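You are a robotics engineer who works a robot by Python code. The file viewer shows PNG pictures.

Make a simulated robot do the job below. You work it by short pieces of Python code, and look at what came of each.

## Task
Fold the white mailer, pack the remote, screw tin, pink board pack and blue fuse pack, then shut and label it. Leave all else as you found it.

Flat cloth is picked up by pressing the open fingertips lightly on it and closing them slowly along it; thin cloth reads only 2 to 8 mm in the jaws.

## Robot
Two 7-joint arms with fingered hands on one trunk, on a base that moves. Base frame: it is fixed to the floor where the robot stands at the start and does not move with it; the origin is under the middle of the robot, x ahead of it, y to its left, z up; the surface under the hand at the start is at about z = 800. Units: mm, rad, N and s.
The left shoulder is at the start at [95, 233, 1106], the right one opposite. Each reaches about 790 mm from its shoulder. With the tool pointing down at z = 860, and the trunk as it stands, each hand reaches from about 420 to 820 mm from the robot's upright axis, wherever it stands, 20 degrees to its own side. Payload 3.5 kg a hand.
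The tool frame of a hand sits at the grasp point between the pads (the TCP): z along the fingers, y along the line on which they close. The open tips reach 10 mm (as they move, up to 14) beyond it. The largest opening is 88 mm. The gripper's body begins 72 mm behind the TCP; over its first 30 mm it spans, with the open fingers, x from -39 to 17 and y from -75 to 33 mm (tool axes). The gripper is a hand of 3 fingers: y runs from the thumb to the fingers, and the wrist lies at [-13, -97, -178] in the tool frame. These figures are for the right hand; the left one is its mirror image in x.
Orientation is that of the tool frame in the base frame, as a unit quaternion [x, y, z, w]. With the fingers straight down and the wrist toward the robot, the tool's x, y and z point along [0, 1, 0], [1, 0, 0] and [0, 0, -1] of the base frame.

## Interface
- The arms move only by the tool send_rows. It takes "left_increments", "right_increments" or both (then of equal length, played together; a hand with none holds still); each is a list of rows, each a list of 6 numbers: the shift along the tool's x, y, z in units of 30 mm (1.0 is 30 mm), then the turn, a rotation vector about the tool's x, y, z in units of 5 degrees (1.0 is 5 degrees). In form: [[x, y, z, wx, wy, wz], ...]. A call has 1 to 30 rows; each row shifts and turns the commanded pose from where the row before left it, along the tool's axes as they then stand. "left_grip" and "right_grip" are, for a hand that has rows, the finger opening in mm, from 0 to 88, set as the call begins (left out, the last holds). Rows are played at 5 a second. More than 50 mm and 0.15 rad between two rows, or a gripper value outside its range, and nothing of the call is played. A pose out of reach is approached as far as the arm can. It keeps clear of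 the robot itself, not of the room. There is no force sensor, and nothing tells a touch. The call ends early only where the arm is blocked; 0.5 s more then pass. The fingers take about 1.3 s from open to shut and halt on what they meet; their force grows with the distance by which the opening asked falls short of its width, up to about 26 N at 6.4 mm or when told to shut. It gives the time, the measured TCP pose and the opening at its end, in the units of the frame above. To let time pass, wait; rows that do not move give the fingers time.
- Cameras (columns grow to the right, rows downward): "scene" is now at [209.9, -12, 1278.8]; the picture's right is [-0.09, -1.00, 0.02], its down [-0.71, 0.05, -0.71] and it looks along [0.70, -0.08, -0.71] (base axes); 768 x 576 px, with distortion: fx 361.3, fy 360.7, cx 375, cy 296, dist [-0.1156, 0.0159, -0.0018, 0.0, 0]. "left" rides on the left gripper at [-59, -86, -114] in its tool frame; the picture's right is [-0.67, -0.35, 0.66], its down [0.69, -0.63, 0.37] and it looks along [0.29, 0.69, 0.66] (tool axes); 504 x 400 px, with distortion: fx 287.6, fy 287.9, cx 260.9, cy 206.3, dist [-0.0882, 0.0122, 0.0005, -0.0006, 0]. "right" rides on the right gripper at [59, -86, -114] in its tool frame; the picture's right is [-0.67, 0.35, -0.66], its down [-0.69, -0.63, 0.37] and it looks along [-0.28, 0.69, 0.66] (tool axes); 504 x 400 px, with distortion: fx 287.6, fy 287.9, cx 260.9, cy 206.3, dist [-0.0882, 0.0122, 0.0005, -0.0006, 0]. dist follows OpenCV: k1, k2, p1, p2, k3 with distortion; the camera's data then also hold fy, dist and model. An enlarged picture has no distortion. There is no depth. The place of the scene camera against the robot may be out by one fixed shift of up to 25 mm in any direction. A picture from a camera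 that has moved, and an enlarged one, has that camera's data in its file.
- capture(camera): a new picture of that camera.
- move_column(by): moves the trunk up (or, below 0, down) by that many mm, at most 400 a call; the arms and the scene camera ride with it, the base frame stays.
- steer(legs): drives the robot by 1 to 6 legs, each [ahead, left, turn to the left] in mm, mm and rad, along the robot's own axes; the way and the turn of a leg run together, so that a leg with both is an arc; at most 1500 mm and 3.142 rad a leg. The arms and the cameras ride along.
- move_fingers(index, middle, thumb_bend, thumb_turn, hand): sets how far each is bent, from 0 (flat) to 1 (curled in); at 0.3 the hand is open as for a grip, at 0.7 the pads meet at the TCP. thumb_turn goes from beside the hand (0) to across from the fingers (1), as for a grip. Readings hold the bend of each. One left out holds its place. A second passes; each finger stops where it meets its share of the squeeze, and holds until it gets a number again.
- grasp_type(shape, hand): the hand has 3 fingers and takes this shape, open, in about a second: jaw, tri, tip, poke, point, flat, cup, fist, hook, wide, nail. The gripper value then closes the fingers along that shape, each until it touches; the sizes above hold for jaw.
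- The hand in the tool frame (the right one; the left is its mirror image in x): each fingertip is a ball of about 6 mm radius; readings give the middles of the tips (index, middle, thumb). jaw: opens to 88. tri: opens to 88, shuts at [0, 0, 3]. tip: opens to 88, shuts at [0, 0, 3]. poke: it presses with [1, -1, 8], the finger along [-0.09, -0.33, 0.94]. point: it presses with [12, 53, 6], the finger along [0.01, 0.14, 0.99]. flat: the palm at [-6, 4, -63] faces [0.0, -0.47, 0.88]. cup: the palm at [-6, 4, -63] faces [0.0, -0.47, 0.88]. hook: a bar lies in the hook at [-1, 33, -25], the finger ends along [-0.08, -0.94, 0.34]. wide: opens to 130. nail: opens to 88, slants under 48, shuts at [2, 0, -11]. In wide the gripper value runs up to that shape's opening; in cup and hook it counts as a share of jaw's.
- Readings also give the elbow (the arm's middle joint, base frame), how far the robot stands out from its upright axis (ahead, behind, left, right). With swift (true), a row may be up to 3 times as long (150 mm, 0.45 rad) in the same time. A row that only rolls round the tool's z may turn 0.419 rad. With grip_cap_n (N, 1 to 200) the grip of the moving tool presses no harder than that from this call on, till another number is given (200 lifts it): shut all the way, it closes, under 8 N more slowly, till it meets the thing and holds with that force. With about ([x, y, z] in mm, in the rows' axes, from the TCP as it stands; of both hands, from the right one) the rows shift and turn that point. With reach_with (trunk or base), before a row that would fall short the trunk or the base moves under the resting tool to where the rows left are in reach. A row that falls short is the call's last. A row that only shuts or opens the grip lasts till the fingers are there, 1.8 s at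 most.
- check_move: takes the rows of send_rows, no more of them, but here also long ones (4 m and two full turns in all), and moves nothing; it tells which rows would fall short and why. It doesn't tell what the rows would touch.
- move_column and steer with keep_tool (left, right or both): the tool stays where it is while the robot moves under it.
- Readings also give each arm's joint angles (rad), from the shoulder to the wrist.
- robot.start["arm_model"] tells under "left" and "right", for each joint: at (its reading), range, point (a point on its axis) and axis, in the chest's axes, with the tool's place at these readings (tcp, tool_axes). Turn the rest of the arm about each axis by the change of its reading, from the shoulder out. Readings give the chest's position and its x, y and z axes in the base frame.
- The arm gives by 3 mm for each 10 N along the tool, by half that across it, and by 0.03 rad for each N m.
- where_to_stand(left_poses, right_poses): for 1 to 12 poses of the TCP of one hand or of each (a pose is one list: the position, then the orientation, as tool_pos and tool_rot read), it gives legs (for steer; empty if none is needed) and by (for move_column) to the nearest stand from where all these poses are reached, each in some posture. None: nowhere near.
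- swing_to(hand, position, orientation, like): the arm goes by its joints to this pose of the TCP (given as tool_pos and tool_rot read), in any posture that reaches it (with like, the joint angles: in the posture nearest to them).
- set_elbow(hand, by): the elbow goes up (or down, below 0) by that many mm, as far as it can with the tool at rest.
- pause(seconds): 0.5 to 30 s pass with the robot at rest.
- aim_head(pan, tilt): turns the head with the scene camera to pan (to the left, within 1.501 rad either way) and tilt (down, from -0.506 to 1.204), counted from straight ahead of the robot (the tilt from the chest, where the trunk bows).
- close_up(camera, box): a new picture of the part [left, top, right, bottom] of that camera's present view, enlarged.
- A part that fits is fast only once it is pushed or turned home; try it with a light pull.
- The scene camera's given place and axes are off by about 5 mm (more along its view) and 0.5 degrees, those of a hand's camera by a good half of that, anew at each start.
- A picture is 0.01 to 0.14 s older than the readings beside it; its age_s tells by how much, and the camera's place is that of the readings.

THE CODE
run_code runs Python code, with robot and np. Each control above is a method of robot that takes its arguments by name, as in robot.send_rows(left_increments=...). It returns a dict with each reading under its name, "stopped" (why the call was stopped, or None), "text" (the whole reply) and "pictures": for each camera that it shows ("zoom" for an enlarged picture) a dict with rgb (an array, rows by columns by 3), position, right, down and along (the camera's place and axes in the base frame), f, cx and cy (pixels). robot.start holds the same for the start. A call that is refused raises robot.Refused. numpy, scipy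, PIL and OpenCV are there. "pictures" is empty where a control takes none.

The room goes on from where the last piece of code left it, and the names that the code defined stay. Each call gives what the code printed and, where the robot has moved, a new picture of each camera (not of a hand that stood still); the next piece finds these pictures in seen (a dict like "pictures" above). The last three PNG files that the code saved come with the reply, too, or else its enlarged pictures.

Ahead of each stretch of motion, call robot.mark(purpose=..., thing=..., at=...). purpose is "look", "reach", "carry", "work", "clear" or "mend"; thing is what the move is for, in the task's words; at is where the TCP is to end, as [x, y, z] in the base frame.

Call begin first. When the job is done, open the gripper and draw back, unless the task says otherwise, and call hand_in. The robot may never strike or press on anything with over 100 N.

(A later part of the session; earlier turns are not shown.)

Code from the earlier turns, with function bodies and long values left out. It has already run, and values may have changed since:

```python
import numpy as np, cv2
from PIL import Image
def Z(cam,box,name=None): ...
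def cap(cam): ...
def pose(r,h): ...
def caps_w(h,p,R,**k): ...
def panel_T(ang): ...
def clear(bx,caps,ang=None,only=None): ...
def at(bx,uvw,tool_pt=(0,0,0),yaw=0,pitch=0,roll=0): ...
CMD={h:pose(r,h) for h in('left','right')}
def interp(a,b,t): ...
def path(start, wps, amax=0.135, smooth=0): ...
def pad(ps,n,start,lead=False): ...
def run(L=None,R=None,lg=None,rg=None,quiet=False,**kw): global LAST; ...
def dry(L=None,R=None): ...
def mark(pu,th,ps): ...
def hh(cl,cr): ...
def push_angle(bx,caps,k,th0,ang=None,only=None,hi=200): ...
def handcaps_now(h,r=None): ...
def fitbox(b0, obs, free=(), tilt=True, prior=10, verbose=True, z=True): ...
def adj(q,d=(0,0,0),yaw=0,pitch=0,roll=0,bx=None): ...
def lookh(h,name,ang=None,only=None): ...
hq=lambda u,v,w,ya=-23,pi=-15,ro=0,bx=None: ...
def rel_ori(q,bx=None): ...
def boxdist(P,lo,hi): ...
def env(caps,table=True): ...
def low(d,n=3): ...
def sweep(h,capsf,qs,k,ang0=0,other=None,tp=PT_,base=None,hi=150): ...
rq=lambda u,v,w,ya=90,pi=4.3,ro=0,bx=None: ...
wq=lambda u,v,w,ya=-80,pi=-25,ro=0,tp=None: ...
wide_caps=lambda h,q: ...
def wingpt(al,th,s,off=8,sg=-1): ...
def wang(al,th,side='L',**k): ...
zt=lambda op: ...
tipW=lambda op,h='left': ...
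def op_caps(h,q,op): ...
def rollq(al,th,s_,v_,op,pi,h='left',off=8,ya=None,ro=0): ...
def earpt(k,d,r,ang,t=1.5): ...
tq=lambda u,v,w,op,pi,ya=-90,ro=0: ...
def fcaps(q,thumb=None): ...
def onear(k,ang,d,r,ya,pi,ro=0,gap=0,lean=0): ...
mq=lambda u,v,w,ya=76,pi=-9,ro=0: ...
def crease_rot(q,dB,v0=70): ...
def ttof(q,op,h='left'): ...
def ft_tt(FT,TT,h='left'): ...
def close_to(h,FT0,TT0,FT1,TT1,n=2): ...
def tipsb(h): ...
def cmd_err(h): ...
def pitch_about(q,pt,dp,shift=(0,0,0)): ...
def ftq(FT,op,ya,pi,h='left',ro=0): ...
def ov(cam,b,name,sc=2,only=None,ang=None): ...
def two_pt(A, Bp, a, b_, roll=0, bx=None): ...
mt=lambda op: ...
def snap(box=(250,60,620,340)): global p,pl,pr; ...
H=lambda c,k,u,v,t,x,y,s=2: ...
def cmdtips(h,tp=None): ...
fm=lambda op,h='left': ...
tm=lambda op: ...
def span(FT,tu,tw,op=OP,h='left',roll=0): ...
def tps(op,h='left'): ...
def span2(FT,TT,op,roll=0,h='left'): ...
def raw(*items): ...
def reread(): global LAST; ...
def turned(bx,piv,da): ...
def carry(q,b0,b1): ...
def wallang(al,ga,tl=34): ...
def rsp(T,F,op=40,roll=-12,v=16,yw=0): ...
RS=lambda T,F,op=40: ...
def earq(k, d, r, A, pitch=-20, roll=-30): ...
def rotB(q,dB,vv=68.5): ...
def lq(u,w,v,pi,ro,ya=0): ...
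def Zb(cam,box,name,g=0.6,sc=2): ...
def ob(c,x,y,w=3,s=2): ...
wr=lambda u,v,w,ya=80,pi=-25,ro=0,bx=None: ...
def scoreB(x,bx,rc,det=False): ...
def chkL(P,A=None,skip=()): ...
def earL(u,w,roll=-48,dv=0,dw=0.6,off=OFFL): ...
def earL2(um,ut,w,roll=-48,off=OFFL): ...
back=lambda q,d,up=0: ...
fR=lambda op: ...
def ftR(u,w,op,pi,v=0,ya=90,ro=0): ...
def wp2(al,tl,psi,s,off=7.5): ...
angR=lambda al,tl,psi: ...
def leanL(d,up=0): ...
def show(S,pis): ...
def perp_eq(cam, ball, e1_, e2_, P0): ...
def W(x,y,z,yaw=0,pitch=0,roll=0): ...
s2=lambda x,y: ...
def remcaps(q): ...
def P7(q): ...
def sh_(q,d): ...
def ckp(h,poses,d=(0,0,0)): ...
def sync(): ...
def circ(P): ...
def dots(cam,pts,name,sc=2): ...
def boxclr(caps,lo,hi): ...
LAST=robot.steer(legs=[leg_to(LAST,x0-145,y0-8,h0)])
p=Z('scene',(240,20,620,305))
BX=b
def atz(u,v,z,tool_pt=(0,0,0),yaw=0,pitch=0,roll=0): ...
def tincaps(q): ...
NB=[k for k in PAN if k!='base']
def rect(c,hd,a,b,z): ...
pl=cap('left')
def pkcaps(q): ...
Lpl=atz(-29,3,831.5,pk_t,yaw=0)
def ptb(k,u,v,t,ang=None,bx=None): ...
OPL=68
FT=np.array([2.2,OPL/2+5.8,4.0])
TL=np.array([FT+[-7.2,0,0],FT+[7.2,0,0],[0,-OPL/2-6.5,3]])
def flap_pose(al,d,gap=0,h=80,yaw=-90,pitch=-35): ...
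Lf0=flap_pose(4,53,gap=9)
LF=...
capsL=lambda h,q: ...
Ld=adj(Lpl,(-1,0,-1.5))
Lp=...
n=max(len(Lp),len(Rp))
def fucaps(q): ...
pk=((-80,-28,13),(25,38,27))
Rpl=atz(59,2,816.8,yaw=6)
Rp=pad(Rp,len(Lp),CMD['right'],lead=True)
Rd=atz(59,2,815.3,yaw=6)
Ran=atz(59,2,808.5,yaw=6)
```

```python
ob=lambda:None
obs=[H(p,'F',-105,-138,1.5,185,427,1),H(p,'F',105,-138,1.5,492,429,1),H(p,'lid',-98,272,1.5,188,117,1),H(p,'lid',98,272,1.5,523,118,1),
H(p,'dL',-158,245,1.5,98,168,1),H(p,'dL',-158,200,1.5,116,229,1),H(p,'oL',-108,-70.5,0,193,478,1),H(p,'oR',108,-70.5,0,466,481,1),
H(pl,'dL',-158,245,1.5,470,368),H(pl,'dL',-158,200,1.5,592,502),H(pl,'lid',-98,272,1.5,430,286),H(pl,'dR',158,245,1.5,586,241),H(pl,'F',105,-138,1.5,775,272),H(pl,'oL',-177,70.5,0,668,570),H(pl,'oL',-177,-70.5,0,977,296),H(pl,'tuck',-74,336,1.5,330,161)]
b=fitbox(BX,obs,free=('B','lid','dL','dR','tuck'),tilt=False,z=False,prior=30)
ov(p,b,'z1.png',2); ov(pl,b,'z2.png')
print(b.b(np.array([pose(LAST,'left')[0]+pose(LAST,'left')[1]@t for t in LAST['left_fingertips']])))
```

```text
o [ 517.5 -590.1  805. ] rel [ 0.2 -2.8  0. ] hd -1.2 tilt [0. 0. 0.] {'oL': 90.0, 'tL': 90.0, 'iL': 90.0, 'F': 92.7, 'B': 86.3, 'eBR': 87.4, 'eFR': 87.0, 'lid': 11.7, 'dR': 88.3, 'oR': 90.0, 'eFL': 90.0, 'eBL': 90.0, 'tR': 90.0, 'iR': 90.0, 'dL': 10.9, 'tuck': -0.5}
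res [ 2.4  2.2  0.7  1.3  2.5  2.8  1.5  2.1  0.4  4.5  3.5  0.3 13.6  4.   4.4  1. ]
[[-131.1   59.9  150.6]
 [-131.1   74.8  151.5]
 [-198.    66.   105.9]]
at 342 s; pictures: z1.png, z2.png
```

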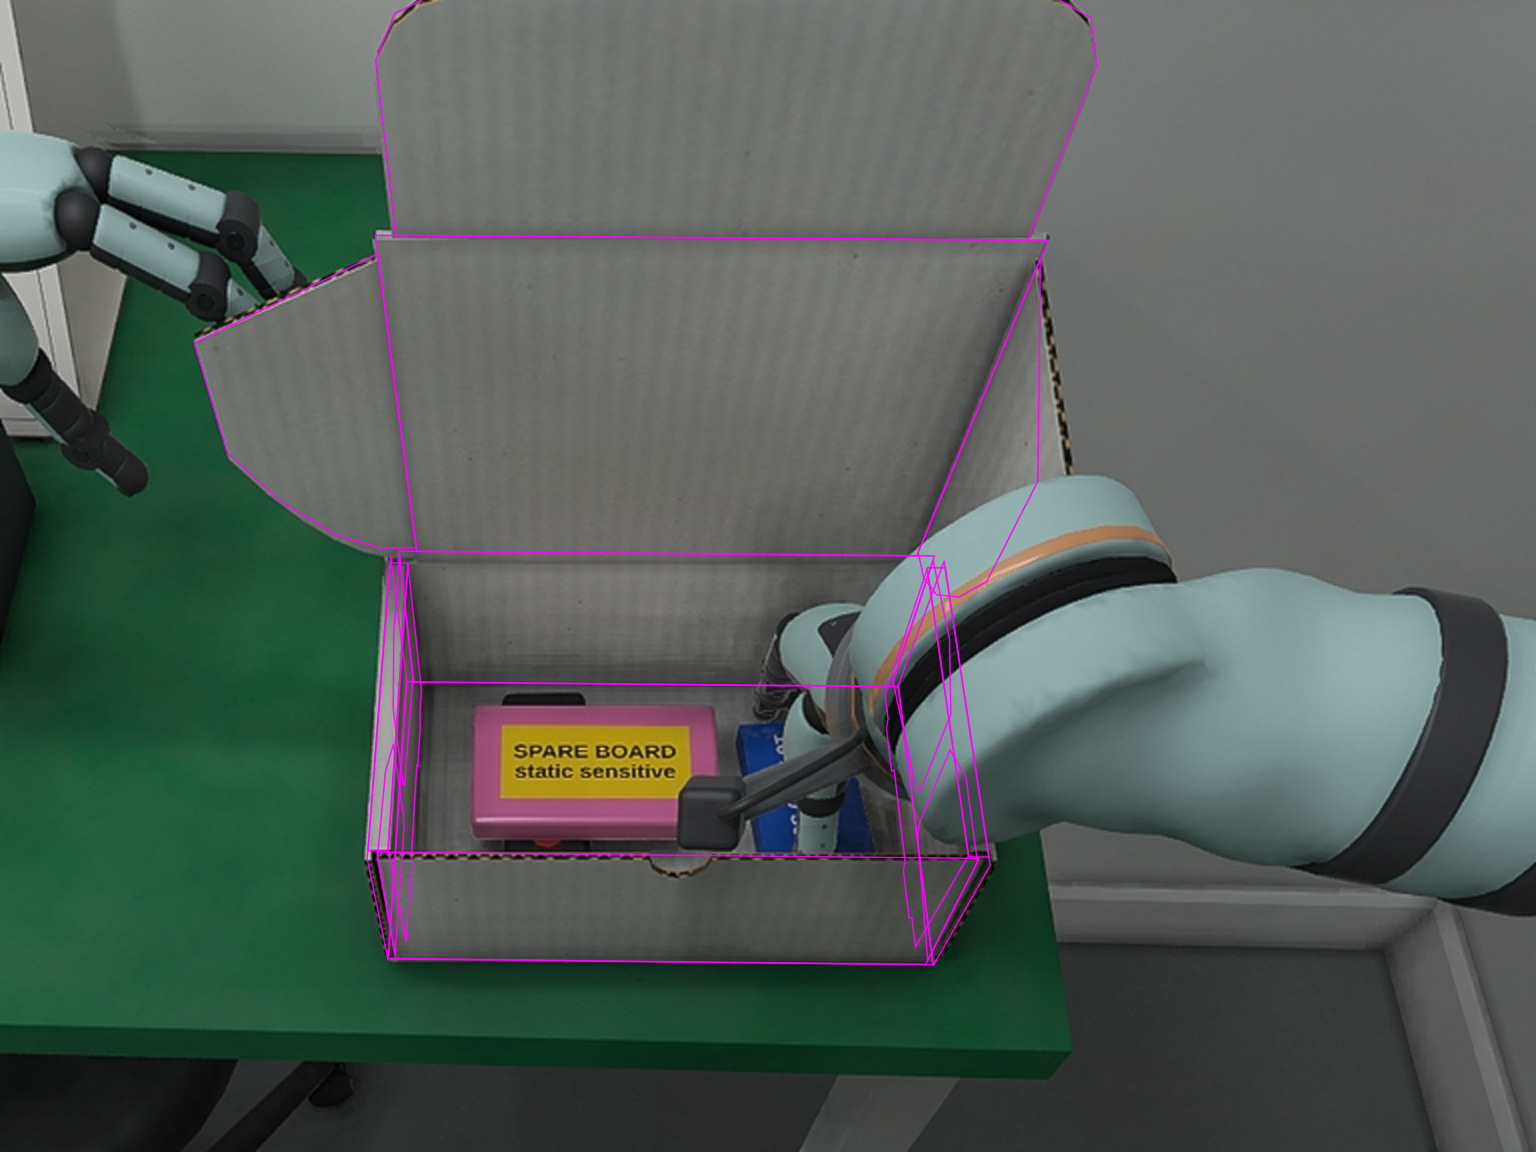

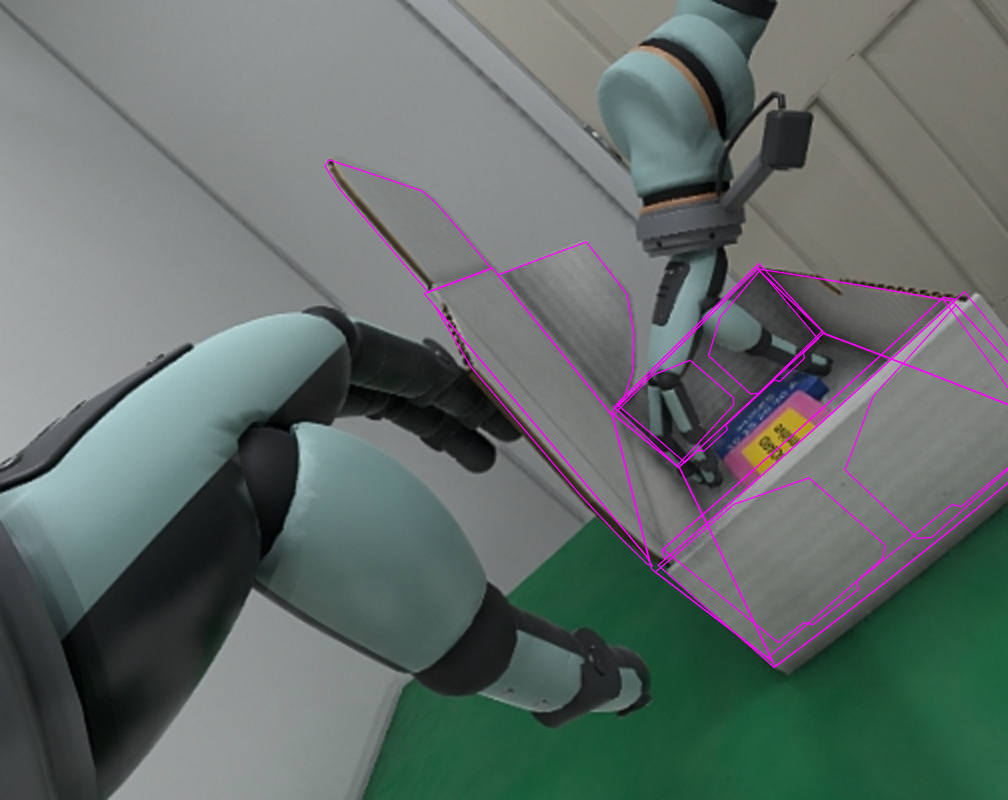

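```python
BX=b
from scipy.optimize import brentq
def simflap(pts,h,phi,al,mu=1.0,rest_l=-3,amax=0,Kf=1.6,Kl=2.5,rho=8,step=0.5,show=True):
    # pts: (U left of crease, S forward of the upright-lid plane at lid angle -3)
    Fn=0.;out=[];P=np.array(pts[0],float)
    def solve_al(P,phi):
        e=h*np.radians(phi+3); x,y=P[0],P[1]-e; r=np.hypot(x,y); return np.degrees(np.arctan2(y,x)+np.arcsin(min(rho/r,1))),np.sqrt(max(r*r-rho*rho,1))
    for Q in pts[1:]:
        Q=np.array(Q,float); n=int(np.ceil(np.linalg.norm(Q-P)/step)); D=(Q-P)/max(n,1)
        for i in range(n):
            P=P+D; rf=max(0,0.76*amax-33)
            for it in range(6):
                ph=phi+np.linspace(-3,3,241); best=None
                e=h*np.radians(ph+3); y=P[1]-e; r=np.hypot(P[0],y); ac=np.degrees(np.arctan2(y,P[0])+np.arcsin(np.minimum(rho/r,1)))
                free=np.clip(al,rf-9,rf+9); a=np.maximum(ac,free); con=ac>=free
                t=np.array([np.cos(np.radians(al)),np.sin(np.radians(al))]); slip=D@t-h*np.radians(ph-phi)*t[1]
                E=np.radians(Kl*(0.5*(ph-rest_l)**2+9*abs(ph-phi))+Kf*(0.5*(a-rf)**2+9*abs(a-al)))+mu*Fn*abs(slip)*con
                j=E.argmin(); d=np.sqrt(max(r[j]**2-rho**2,1)); Fn=0.5*Fn+0.5*(Kf*max(a[j]-rf+9*np.sign(a[j]-al),0)/d if con[j] else 0)
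            phi,al=ph[j],a[j]; amax=max(amax,al)
        out.append((P.copy(),round(phi,1),round(al,1),round(d,1),round(Fn,2)))
    if show:
        for o in out: print(o)
    return out
def US(q,bx,tip=0):
    A=dict(bx.ang); A['lid']=-3; X=bx.b(q[0]+q[1]@TL[tip]); T=panel_T(A)['lid']; Y=(X-T[1])@T[0]; return (-98-Y[0],Y[2]-1.5),Y[1]-138
old=[US(q,BX)[0] for q in [Lf0]+LF[:4]]; print(old,US(CMD['left'],BX))
simflap(old,80,-3,-1)
print()
simflap([old[-1],(55,14),(54,20),(51,30),(45,40),(36,48),(25,53),(12,55),(0,55),(-12,53),(-22,49),(-30,44),(-36,38)],76,11.7,11)
```

```text
[(np.float64(51.753831909393995), np.float64(-18.58503543256049)), (np.float64(51.50736404474347), np.float64(-7.730853138868873)), (np.float64(47.02804323184293), np.float64(4.0388943067339715)), (np.float64(39.94364477242877), np.float64(14.230307170109432)), (np.float64(32.47179520476297), np.float64(22.95437574432235))] ((np.float64(32.47179520476297), np.float64(22.95437574432235)), np.float64(80.44574483737526))
(array([51.5, -7.7]), np.float64(-2.9), np.float64(0.1), np.float64(51.5), np.float64(0.28))
(array([47.,  4.]), np.float64(2.9), np.float64(4.7), np.float64(46.5), np.float64(0.25))
(array([39.9, 14.2]), np.float64(9.4), np.float64(7.1), np.float64(39.3), np.float64(0.04))
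(array([32.5, 23. ]), np.float64(16.3), np.float64(7.1), np.float64(31.7), np.float64(0.23))

(array([55., 14.]), np.float64(6.7), np.float64(9.6), np.float64(54.4), np.float64(0.02))
(array([54., 20.]), np.float64(7.6), np.float64(14.7), np.float64(53.7), np.float64(0.71))
(array([51., 30.]), np.float64(8.9), np.float64(24.3), np.float64(52.3), np.float64(1.02))
(array([45., 40.]), np.float64(9.3), np.float64(36.8), np.float64(50.2), np.float64(1.46))
(array([36., 48.]), np.float64(9.2), np.float64(51.1), np.float64(47.4), np.float64(1.85))
(array([25., 53.]), np.float64(8.1), np.float64(67.0), np.float64(45.1), np.float64(2.08))
(array([12., 55.]), np.float64(7.1), np.float64(84.6), np.float64(42.6), np.float64(2.36))
(array([ 0., 55.]), np.float64(7.4), np.float64(101.2), np.float64(40.5), np.float64(2.64))
(array([-12.,  53.]), np.float64(9.0), np.float64(119.7), np.float64(38.2), np.float64(2.99))
(array([-22.,  49.]), np.float64(8.2), np.float64(134.2), np.float64(39.8), np.float64(2.99))
(array([-30.,  44.]), np.float64(1.4), np.float64(137.6), np.float64(47.9), np.float64(2.51))
(array([-36.,  38.]), np.float64(-4.1), np.float64(141.0), np.float64(52.8), np.float64(2.3))
at 342 s; pictures: none, as the robot has not moved
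```

```python
PTS=[(54,14),(53,20),(50,30),(44,39),(35,46),(24,50),(12,51),(0,51),(-12,49),(-22,45),(-30,41),(-36,36)]
YAW=[-90,-90,-90,-89,-86,-81,-75,-68,-60,-53,-47,-42]
o=simflap([old[-1]]+PTS,76,11.7,11)
def fromUS(U,S,h,yaw,pitch,tp):
    A=dict(BX.ang); A['lid']=-3; return at(BX,ptb('lid',-98-U,138+h,1.5+S,A),tp,yaw,pitch)
LF=[fromUS(U,S,76,ya,-35,TL[0]) for (U,S),ya in zip(PTS,YAW)]
cr=handcaps_now('right')
for q,(P,ph,al,d,Fn) in zip(LF,o):
    c=capsL('left',q); A=dict(BX.ang); A['lid']=ph; th,m=push_angle(BX,c,'dL',int(al)-6,A,hi=150); A['dL']=th; cl_=clear(BX,c,A); cl_.pop('dL')
    print(al,th,m,low(cl_,2),low(env(c),1),hh(c,cr))
dry(LF)
```

```text
(array([54., 14.]), np.float64(6.7), np.float64(9.7), np.float64(53.4), np.float64(0.02))
(array([53., 20.]), np.float64(7.7), np.float64(14.8), np.float64(52.7), np.float64(0.72))
(array([50., 30.]), np.float64(9.1), np.float64(24.5), np.float64(51.3), np.float64(1.04))
(array([44., 39.]), np.float64(9.2), np.float64(36.7), np.float64(48.9), np.float64(1.5))
(array([35., 46.]), np.float64(8.7), np.float64(51.0), np.float64(45.8), np.float64(1.91))
(array([24., 50.]), np.float64(6.8), np.float64(67.5), np.float64(43.4), np.float64(2.17))
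(array([12., 51.]), np.float64(5.3), np.float64(84.3), np.float64(41.0), np.float64(2.45))
(array([-0., 51.]), np.float64(5.7), np.float64(101.7), np.float64(38.7), np.float64(2.77))
(array([-12.,  49.]), np.float64(7.5), np.float64(121.3), np.float64(36.3), np.float64(3.17))
(array([-22.,  45.]), np.float64(5.9), np.float64(135.2), np.float64(39.0), np.float64(3.06))
(array([-30.,  41.]), np.float64(-0.2), np.float64(138.4), np.float64(47.2), np.float64(2.55))
(array([-36.,  36.]), np.float64(-5.1), np.float64(141.5), np.float64(52.3), np.float64(2.33))
9.7 10 (0.4, 'idxtip') [('lid', 47.5, 'idxtip'), ('tuck', 73.3, 'idx')] [('disp', 57.6, 'thumb')] (199.4, 'idxtip', 'cam')
14.8 15 (0.4, 'idxtip') [('lid', 46.7, 'idxtip'), ('tuck', 71.9, 'idx')] [('disp', 58.7, 'thumb')] (194.5, 'idxtip', 'cam')
24.5 24 (0.1, 'idxtip') [('lid', 43.5, 'midtip'), ('tuck', 68.3, 'mid')] [('disp', 61.9, 'thumb')] (185.4, 'idxtip', 'cam')
36.7 36 (0.0, 'idxtip') [('lid', 38.2, 'midtip'), ('tuck', 62.2, 'mid')] [('disp', 68.6, 'thumb')] (175.1, 'idxtip', 'cam')
51.0 51 (0.6, 'idxtip') [('lid', 32.1, 'midtip'), ('tuck', 54.8, 'mid')] [('disp', 79.0, 'thumb')] (164.2, 'idxtip', 'cam')
67.5 68 (0.6, 'idxtip') [('lid', 26.9, 'midtip'), ('tuck', 48.3, 'mid')] [('disp', 92.0, 'thumb')] (154.1, 'idxtip', 'cam')
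84.3 85 (0.5, 'idxtip') [('lid', 22.3, 'midtip'), ('tuck', 42.3, 'mid')] [('label', 96.1, 'wrist')] (145.7, 'idxtip', 'cam')
101.7 102 (0.1, 'idxtip') [('lid', 18.2, 'midtip'), ('tuck', 35.7, 'mid')] [('table', 103.1, 'thumbtip')] (138.3, 'idxtip', 'cam')
121.3 124 (0.3, 'midtip') [('lid', 13.9, 'midtip'), ('tuck', 27.8, 'mid')] [('table', 102.9, 'thumbtip')] (132.6, 'idxtip', 'cam')
135.2 141 (0.1, 'midtip') [('lid', 13.2, 'midtip'), ('tuck', 26.9, 'mid')] [('table', 102.4, 'thumbtip')] (129.5, 'idxtip', 'palm')
138.4 141 (0.1, 'midtip') [('lid', 18.7, 'midtip'), ('tL', 28.0, 'thumbtip')] [('table', 101.9, 'thumbtip')] (122.4, 'cam', 'cam')
141.5 143 (0.1, 'midtip') [('lid', 21.2, 'midtip'), ('tL', 25.4, 'thumbtip')] [('table', 101.3, 'thumbtip')] (103.3, 'cam', 'cam')
12 rows; ['every row is in reach']
at 342 s; pictures: scene
```

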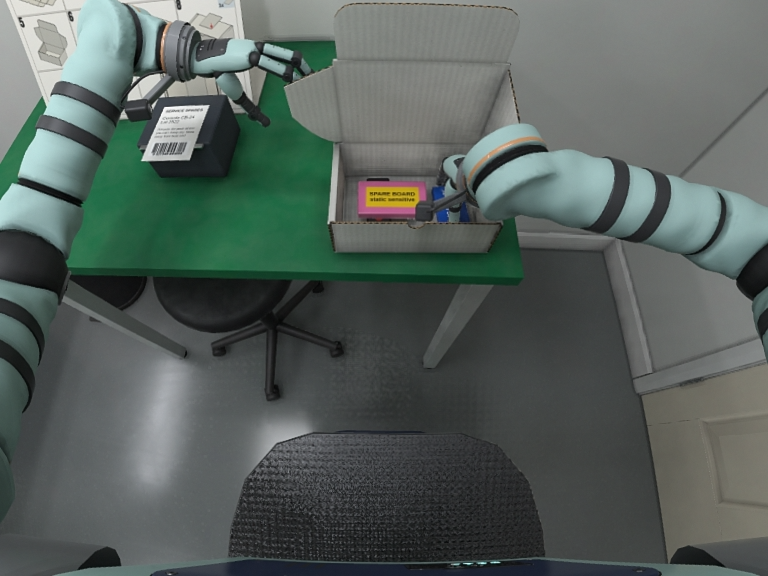

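```python
Ran=atz(59,2,806.5,yaw=6)
Lp=path(CMD['left'],[(fromUS(46,13,77,-90,-35,TL[0]),12)]+[(q,10) for q in LF[:6]])
run(Lp,[Ran]); snap((240,20,620,305))
```

```text
left uvw [-159.2   32.3  130.8] err [-2.  -0.7 -0.4] rot(deg) [-0.1 -0.2  0.2] open 67.3 [0.4, 0.39, 0.39, 0.98] tips [[-5.1, 39.8, 3.6], [10.4, 40.0, 3.3], [0.1, -40.8, 2.6]]
right uvw [57.   1.1  7.4] err [-2.  -0.9  5.9] rot(deg) [ 1.  -0.3 -0.2] open 81.2 [0.32, 0.32, 0.34, 0.97] tips [[4.7, 48.1, 2.8], [-9.1, 47.4, 3.6], [-0.2, -48.8, 1.9]]
t 344.3 stopped None chest [39.6, -547.1, 1093.1]
at 344 s; pictures: scene, right, left, z1.png, z2.png, z3.png
```

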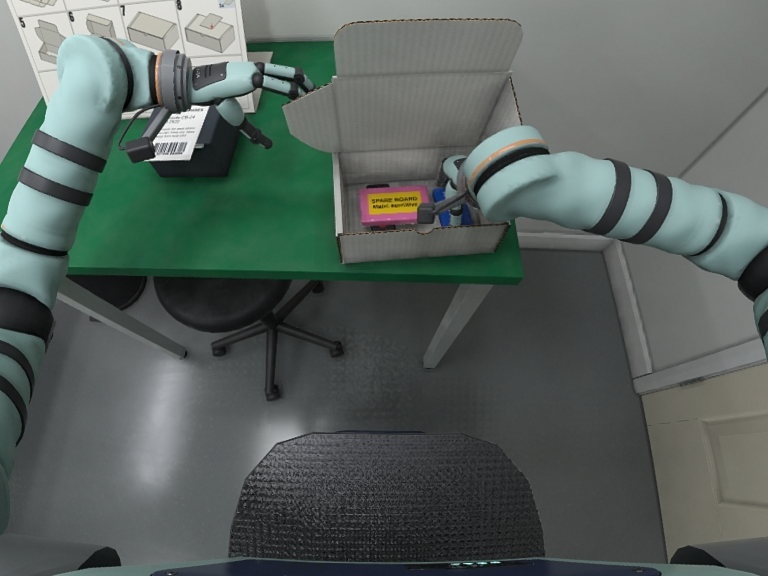

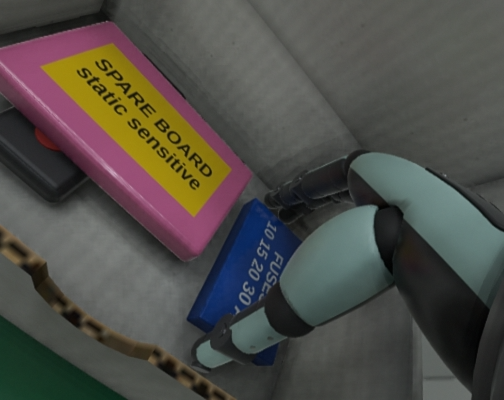

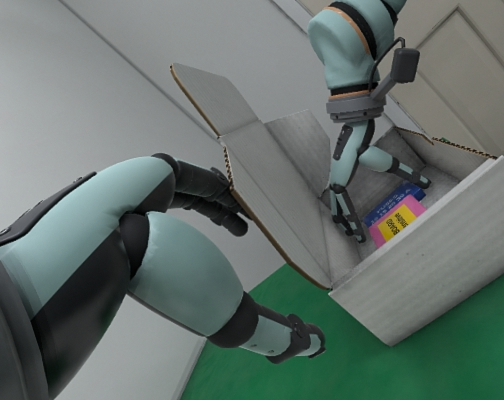

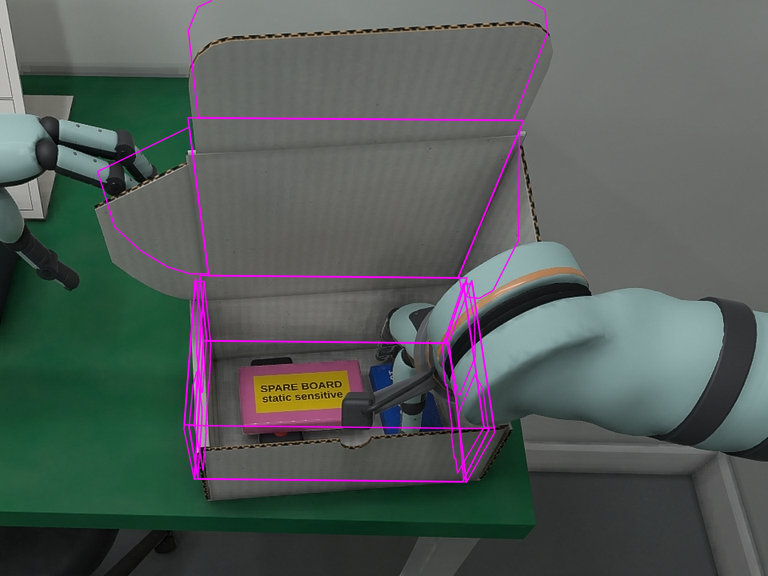

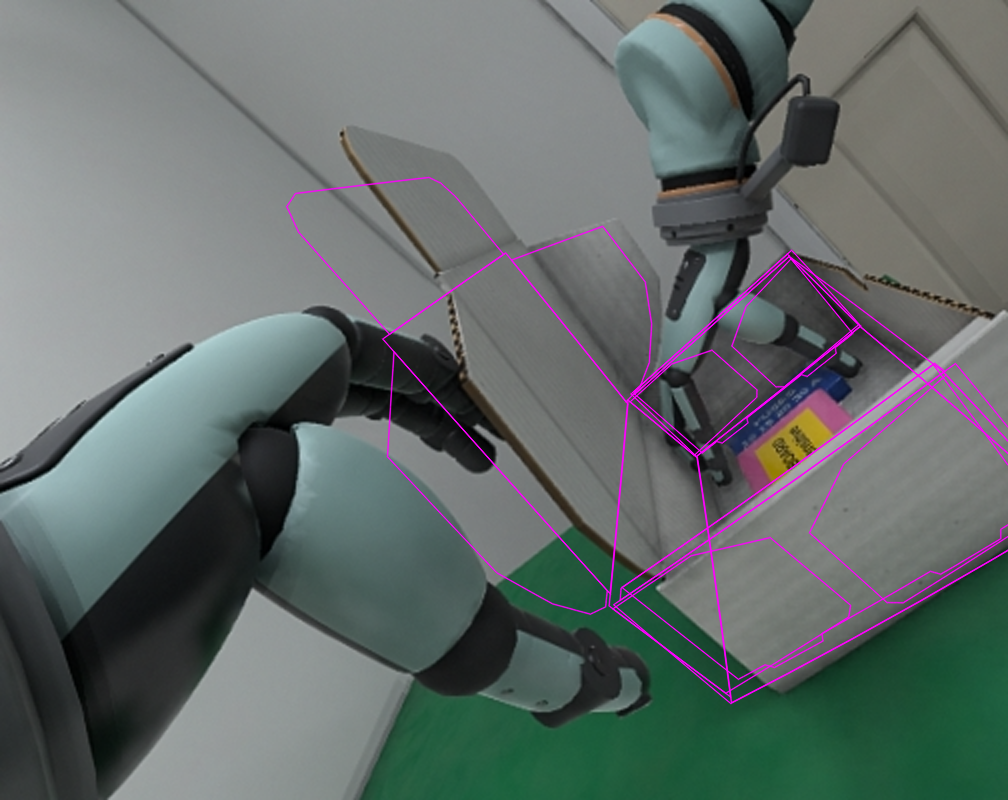

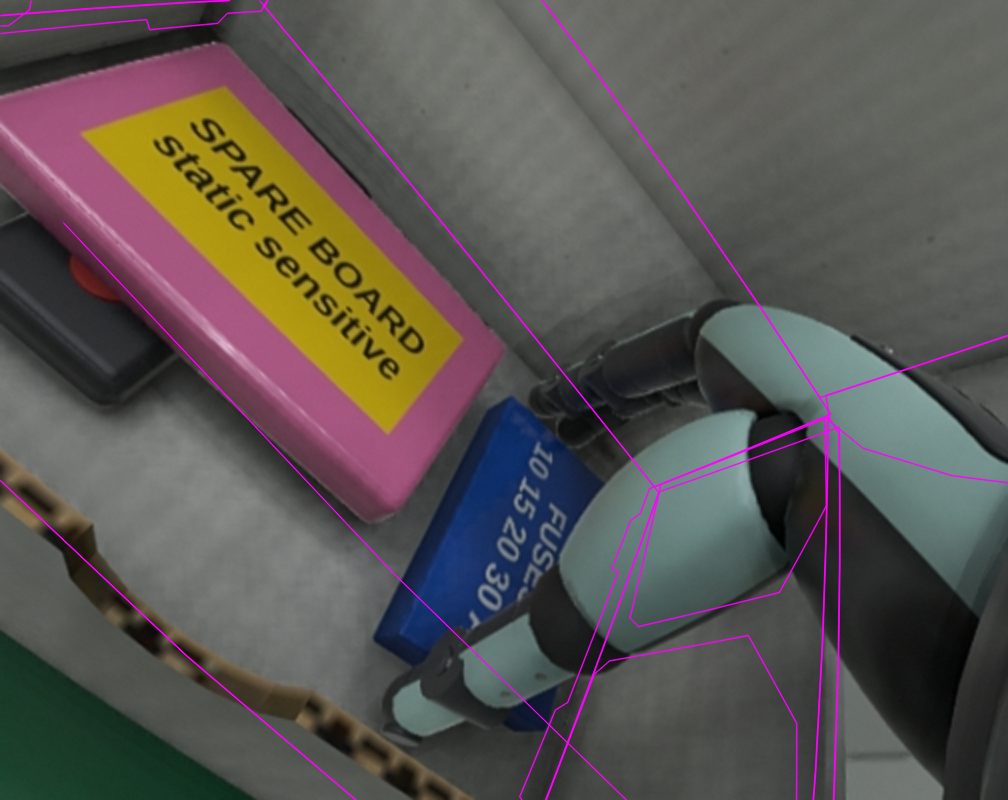

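```python
zl=Zb('left',(270,235,390,330),'z1.png',0.55,2)
zs=Zb('scene',(305,120,385,180),'z2.png',0.7,1)
raw((p,2)); import shutil; shutil.copy('z1.png','z3.png'); zl=Zb('left',(270,235,390,330),'z1.png',0.55,2)
```

```text
at 344 s; pictures: z2.png, z3.png, z1.png
```

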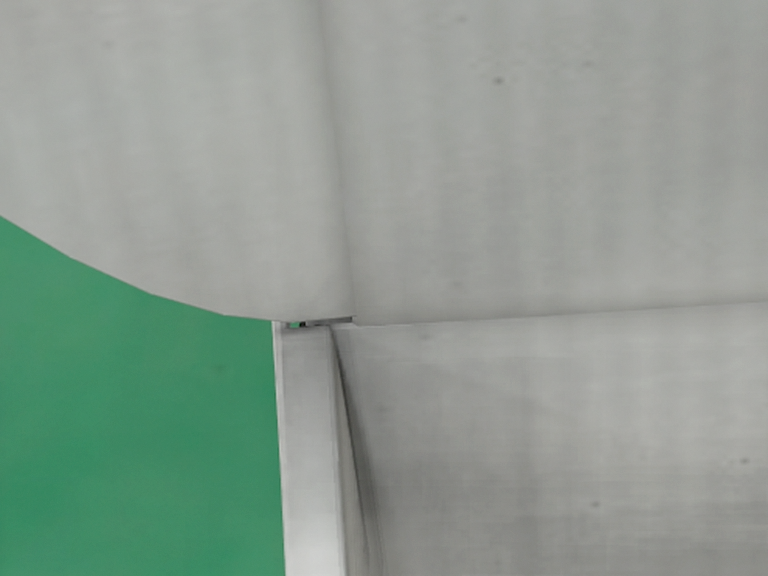

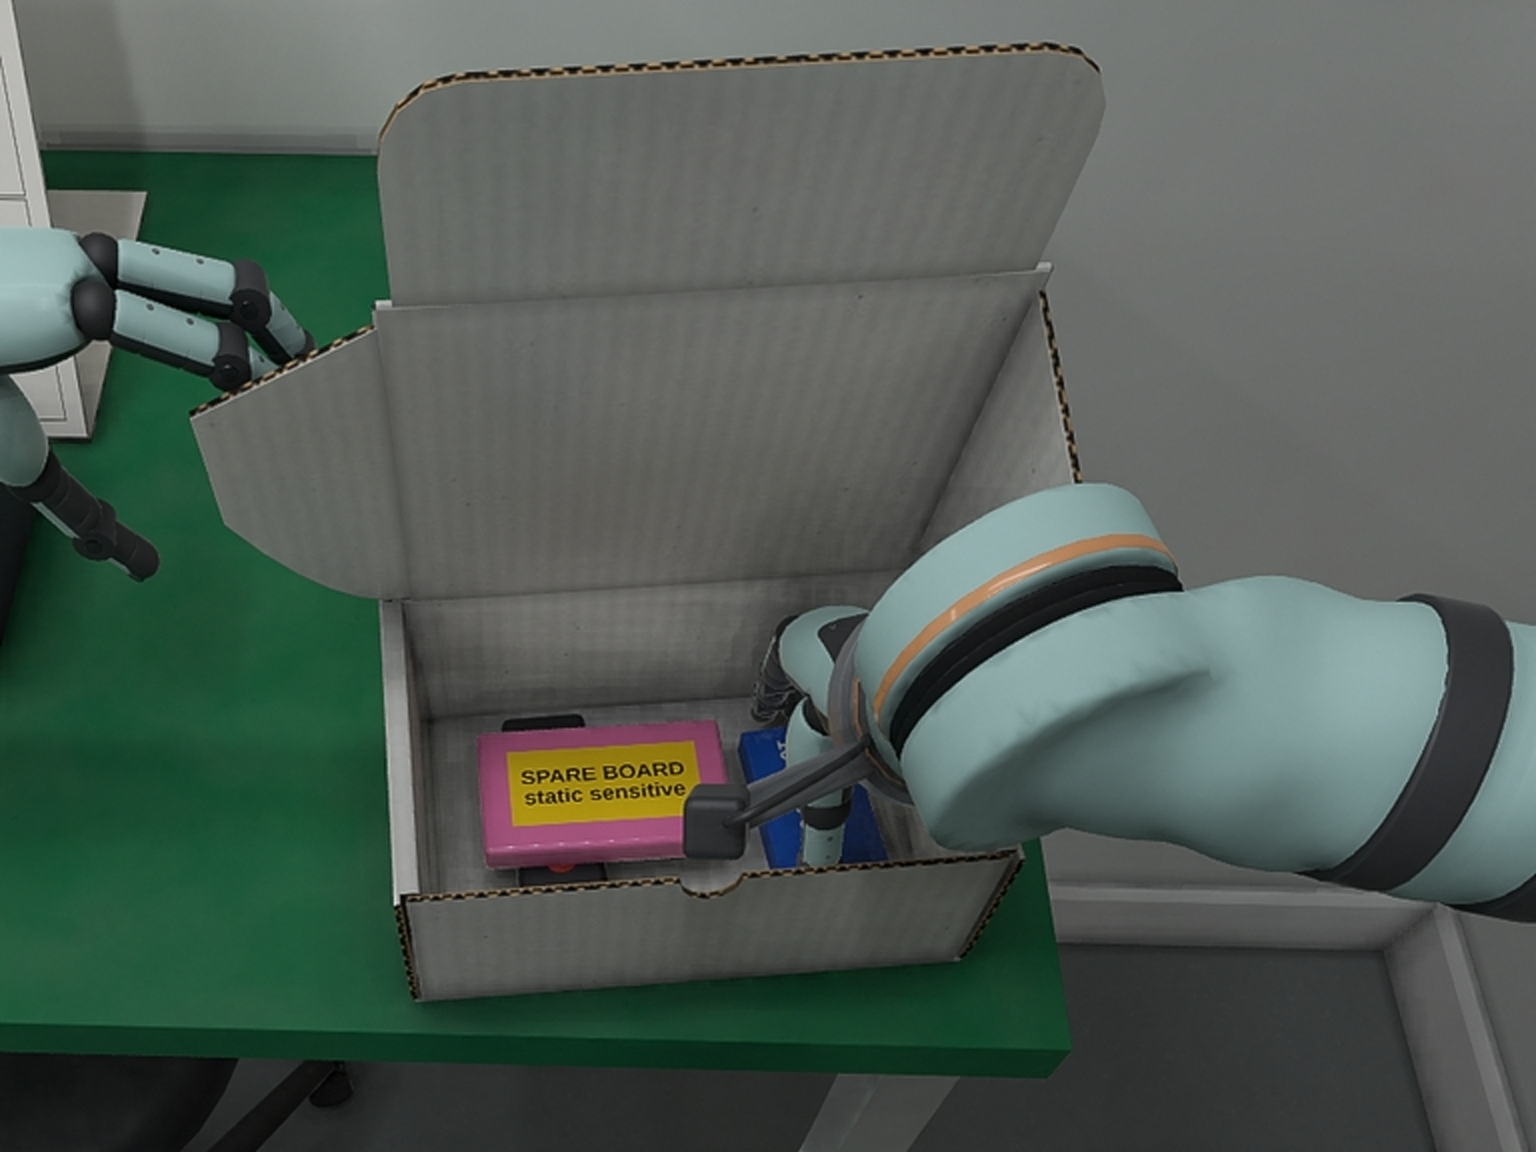

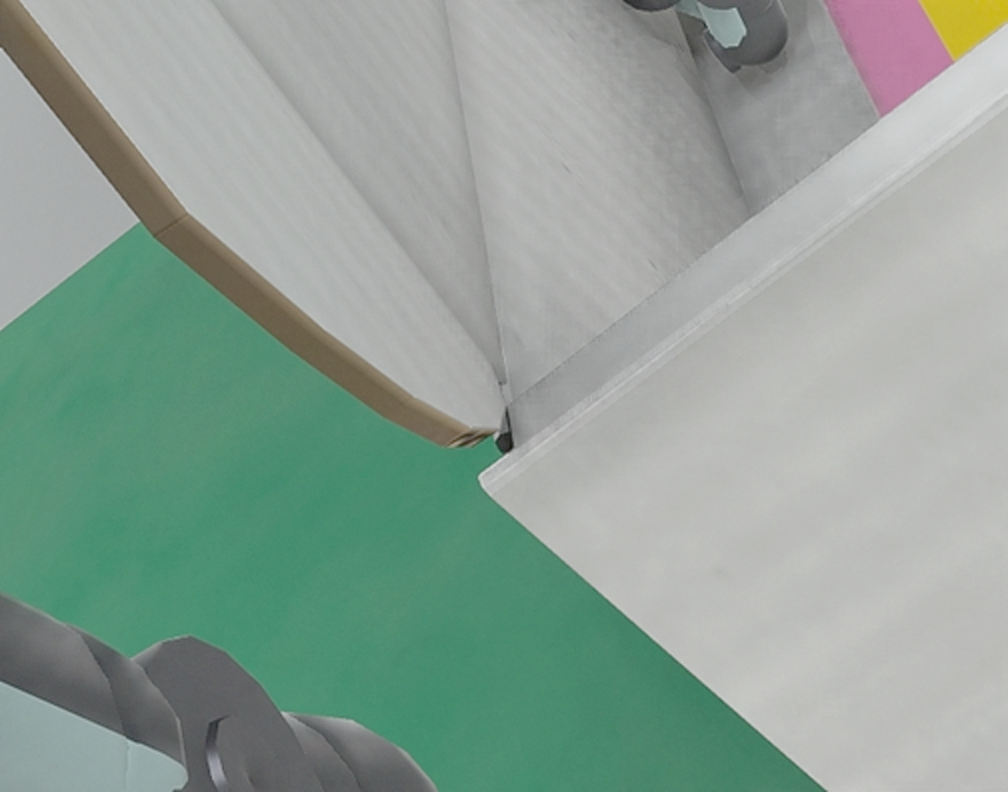

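```python
obs=[H(p,'F',-105,-138,1.5,402,899),H(p,'F',105,-138,1.5,1018,852),H(p,'lid',-98,272,1.5,376,303),H(p,'lid',98,272,1.5,1052,266),
H(p,'dL',-158,245,1.5,191,414),H(p,'dL',-158,200,3,223,522),H(p,'oL',-108,-70.5,0,414,999),H(p,'oR',108,-70.5,0,962,958),H(p,'tuck',-74,336,1.5,452,78),H(p,'tuck',74,336,1.5,1048,46),
H(pl,'dL',-158,245,1.5,463,377),H(zl,'dL',-158,200,1.5,172,224),H(pl,'lid',-98,272,1.5,440,275),H(pl,'dR',158,245,1.5,613,219),H(zl,'oL',-177,70.5,0,484,490),H(zl,'B',-105,138,1.5,503,441),H(pl,'tuck',-74,336,1.5,347,129),H(pl,'oL',-108,70.5,0,783,691),H(zs,'lid',-98,138,3,355,324,1)]
b=fitbox(BX,obs,free=('B','lid','dL','dR','tuck'),tilt=False,z=False,prior=30)
ov(p,b,'z1.png',2); ov(pl,b,'z2.png'); zr=cap('right'); ov(zr,b,'z3.png')
print(b.b(np.array([pose(LAST,'left')[0]+pose(LAST,'left')[1]@t for t in LAST['left_fingertips']])))
print(low(clear(b,handcaps_now('left')),3),low(clear(b,handcaps_now('right')),4))
```

```text
o [ 508.6 -595.1  805. ] rel [ 5.1 -8.8  0. ] hd 4.6 tilt [0. 0. 0.] {'oL': 90.0, 'tL': 90.0, 'iL': 90.0, 'F': 92.7, 'B': 91.1, 'eBR': 87.4, 'eFR': 87.0, 'lid': 9.3, 'dR': 77.5, 'oR': 90.0, 'eFL': 90.0, 'eBL': 90.0, 'tR': 90.0, 'iR': 90.0, 'dL': 8.1, 'tuck': 1.4}
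res [2.8 3.  1.5 0.3 1.6 0.6 1.2 1.3 1.6 5.  0.2 4.5 2.3 0.4 4.  3.1 1.6 5.3 0.6]
[[-124.6   54.5  150.8]
 [-125.5   70.   151.1]
 [-191.2   55.6  105.1]]
[('dL', -3.5, 'idxtip'), ('lid', 20.1, 'idxtip'), ('tuck', 46.5, 'idx')] [('base', -4.9, 'midtip'), ('B', 8.8, 'mid'), ('F', 13.6, 'thumb'), ('lid', 21.6, 'mid')]
at 344 s; pictures: z1.png, z2.png, z3.png
```

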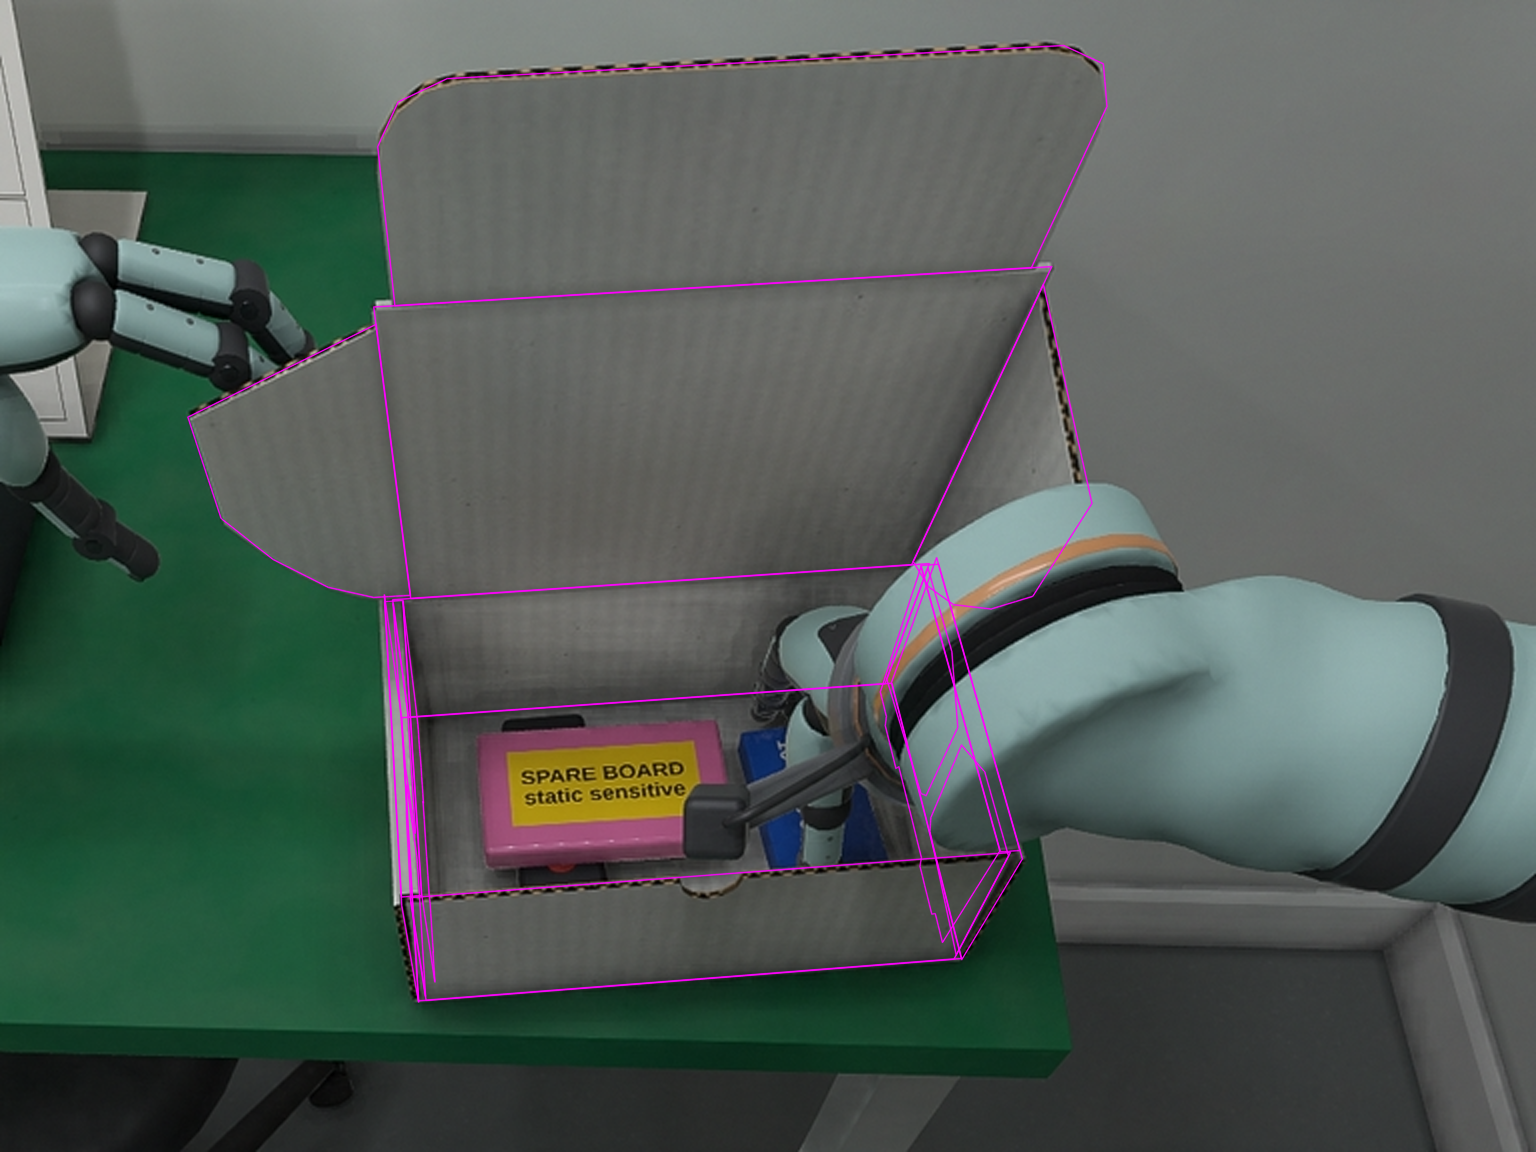

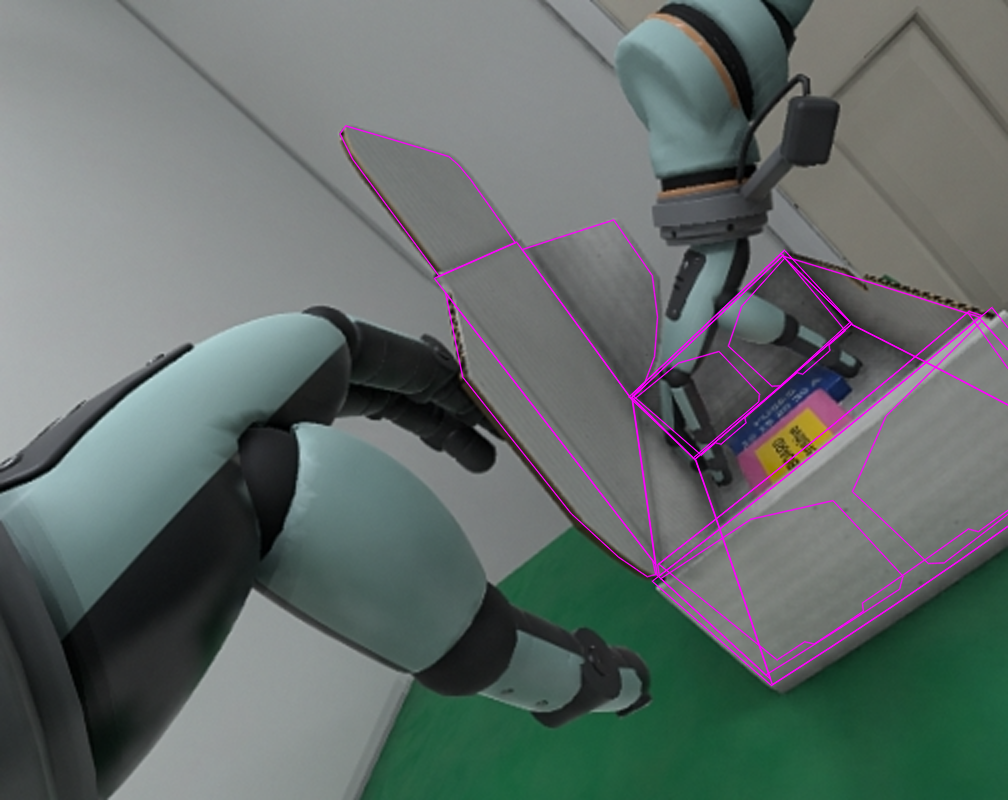

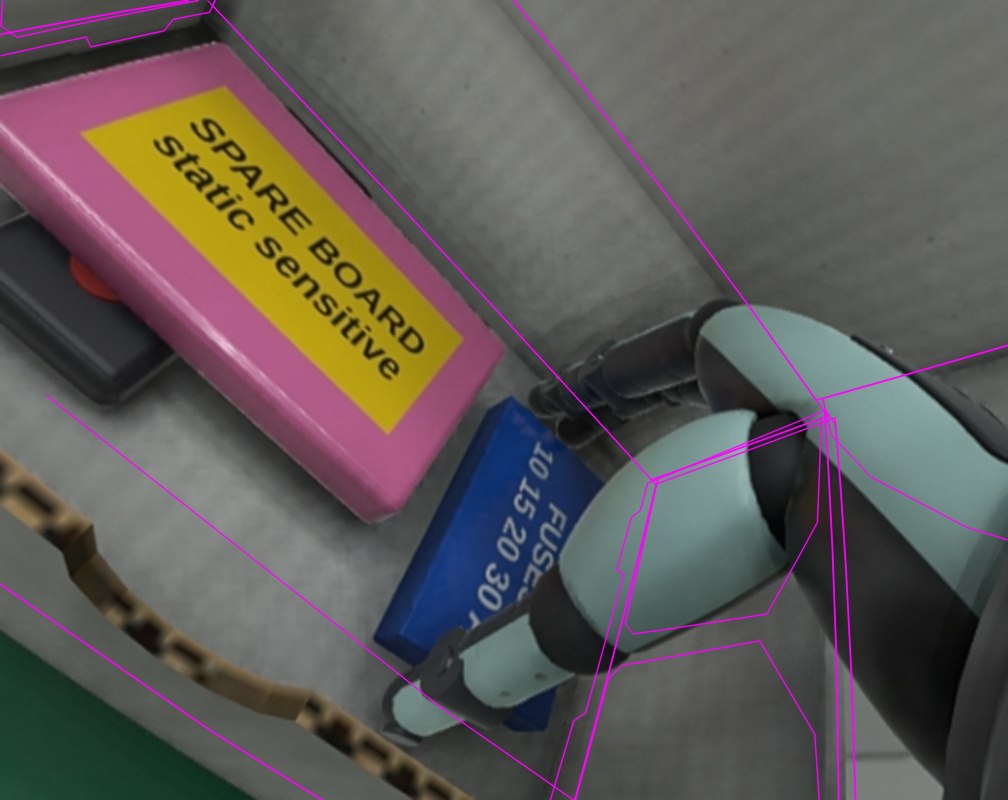

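```python
BX=b
z=Z('left',(300,262,360,310)); im=z['rgb'].astype(float); im=np.clip((im-im.min())/(im.max()-im.min()),0,1)**1.2*255; Image.fromarray(cv2.resize(im.astype(np.uint8),None,fx=2,fy=2,interpolation=cv2.INTER_CUBIC)).save('z1.png'); zroot=z
z2_=Zb('left',(310,150,440,253),'z2.png',0.55,2)
z3_=Zb('left',(190,150,290,250),'z3.png',0.5,2)
```

```text
at 344 s; pictures: z1.png, z2.png, z3.png
```

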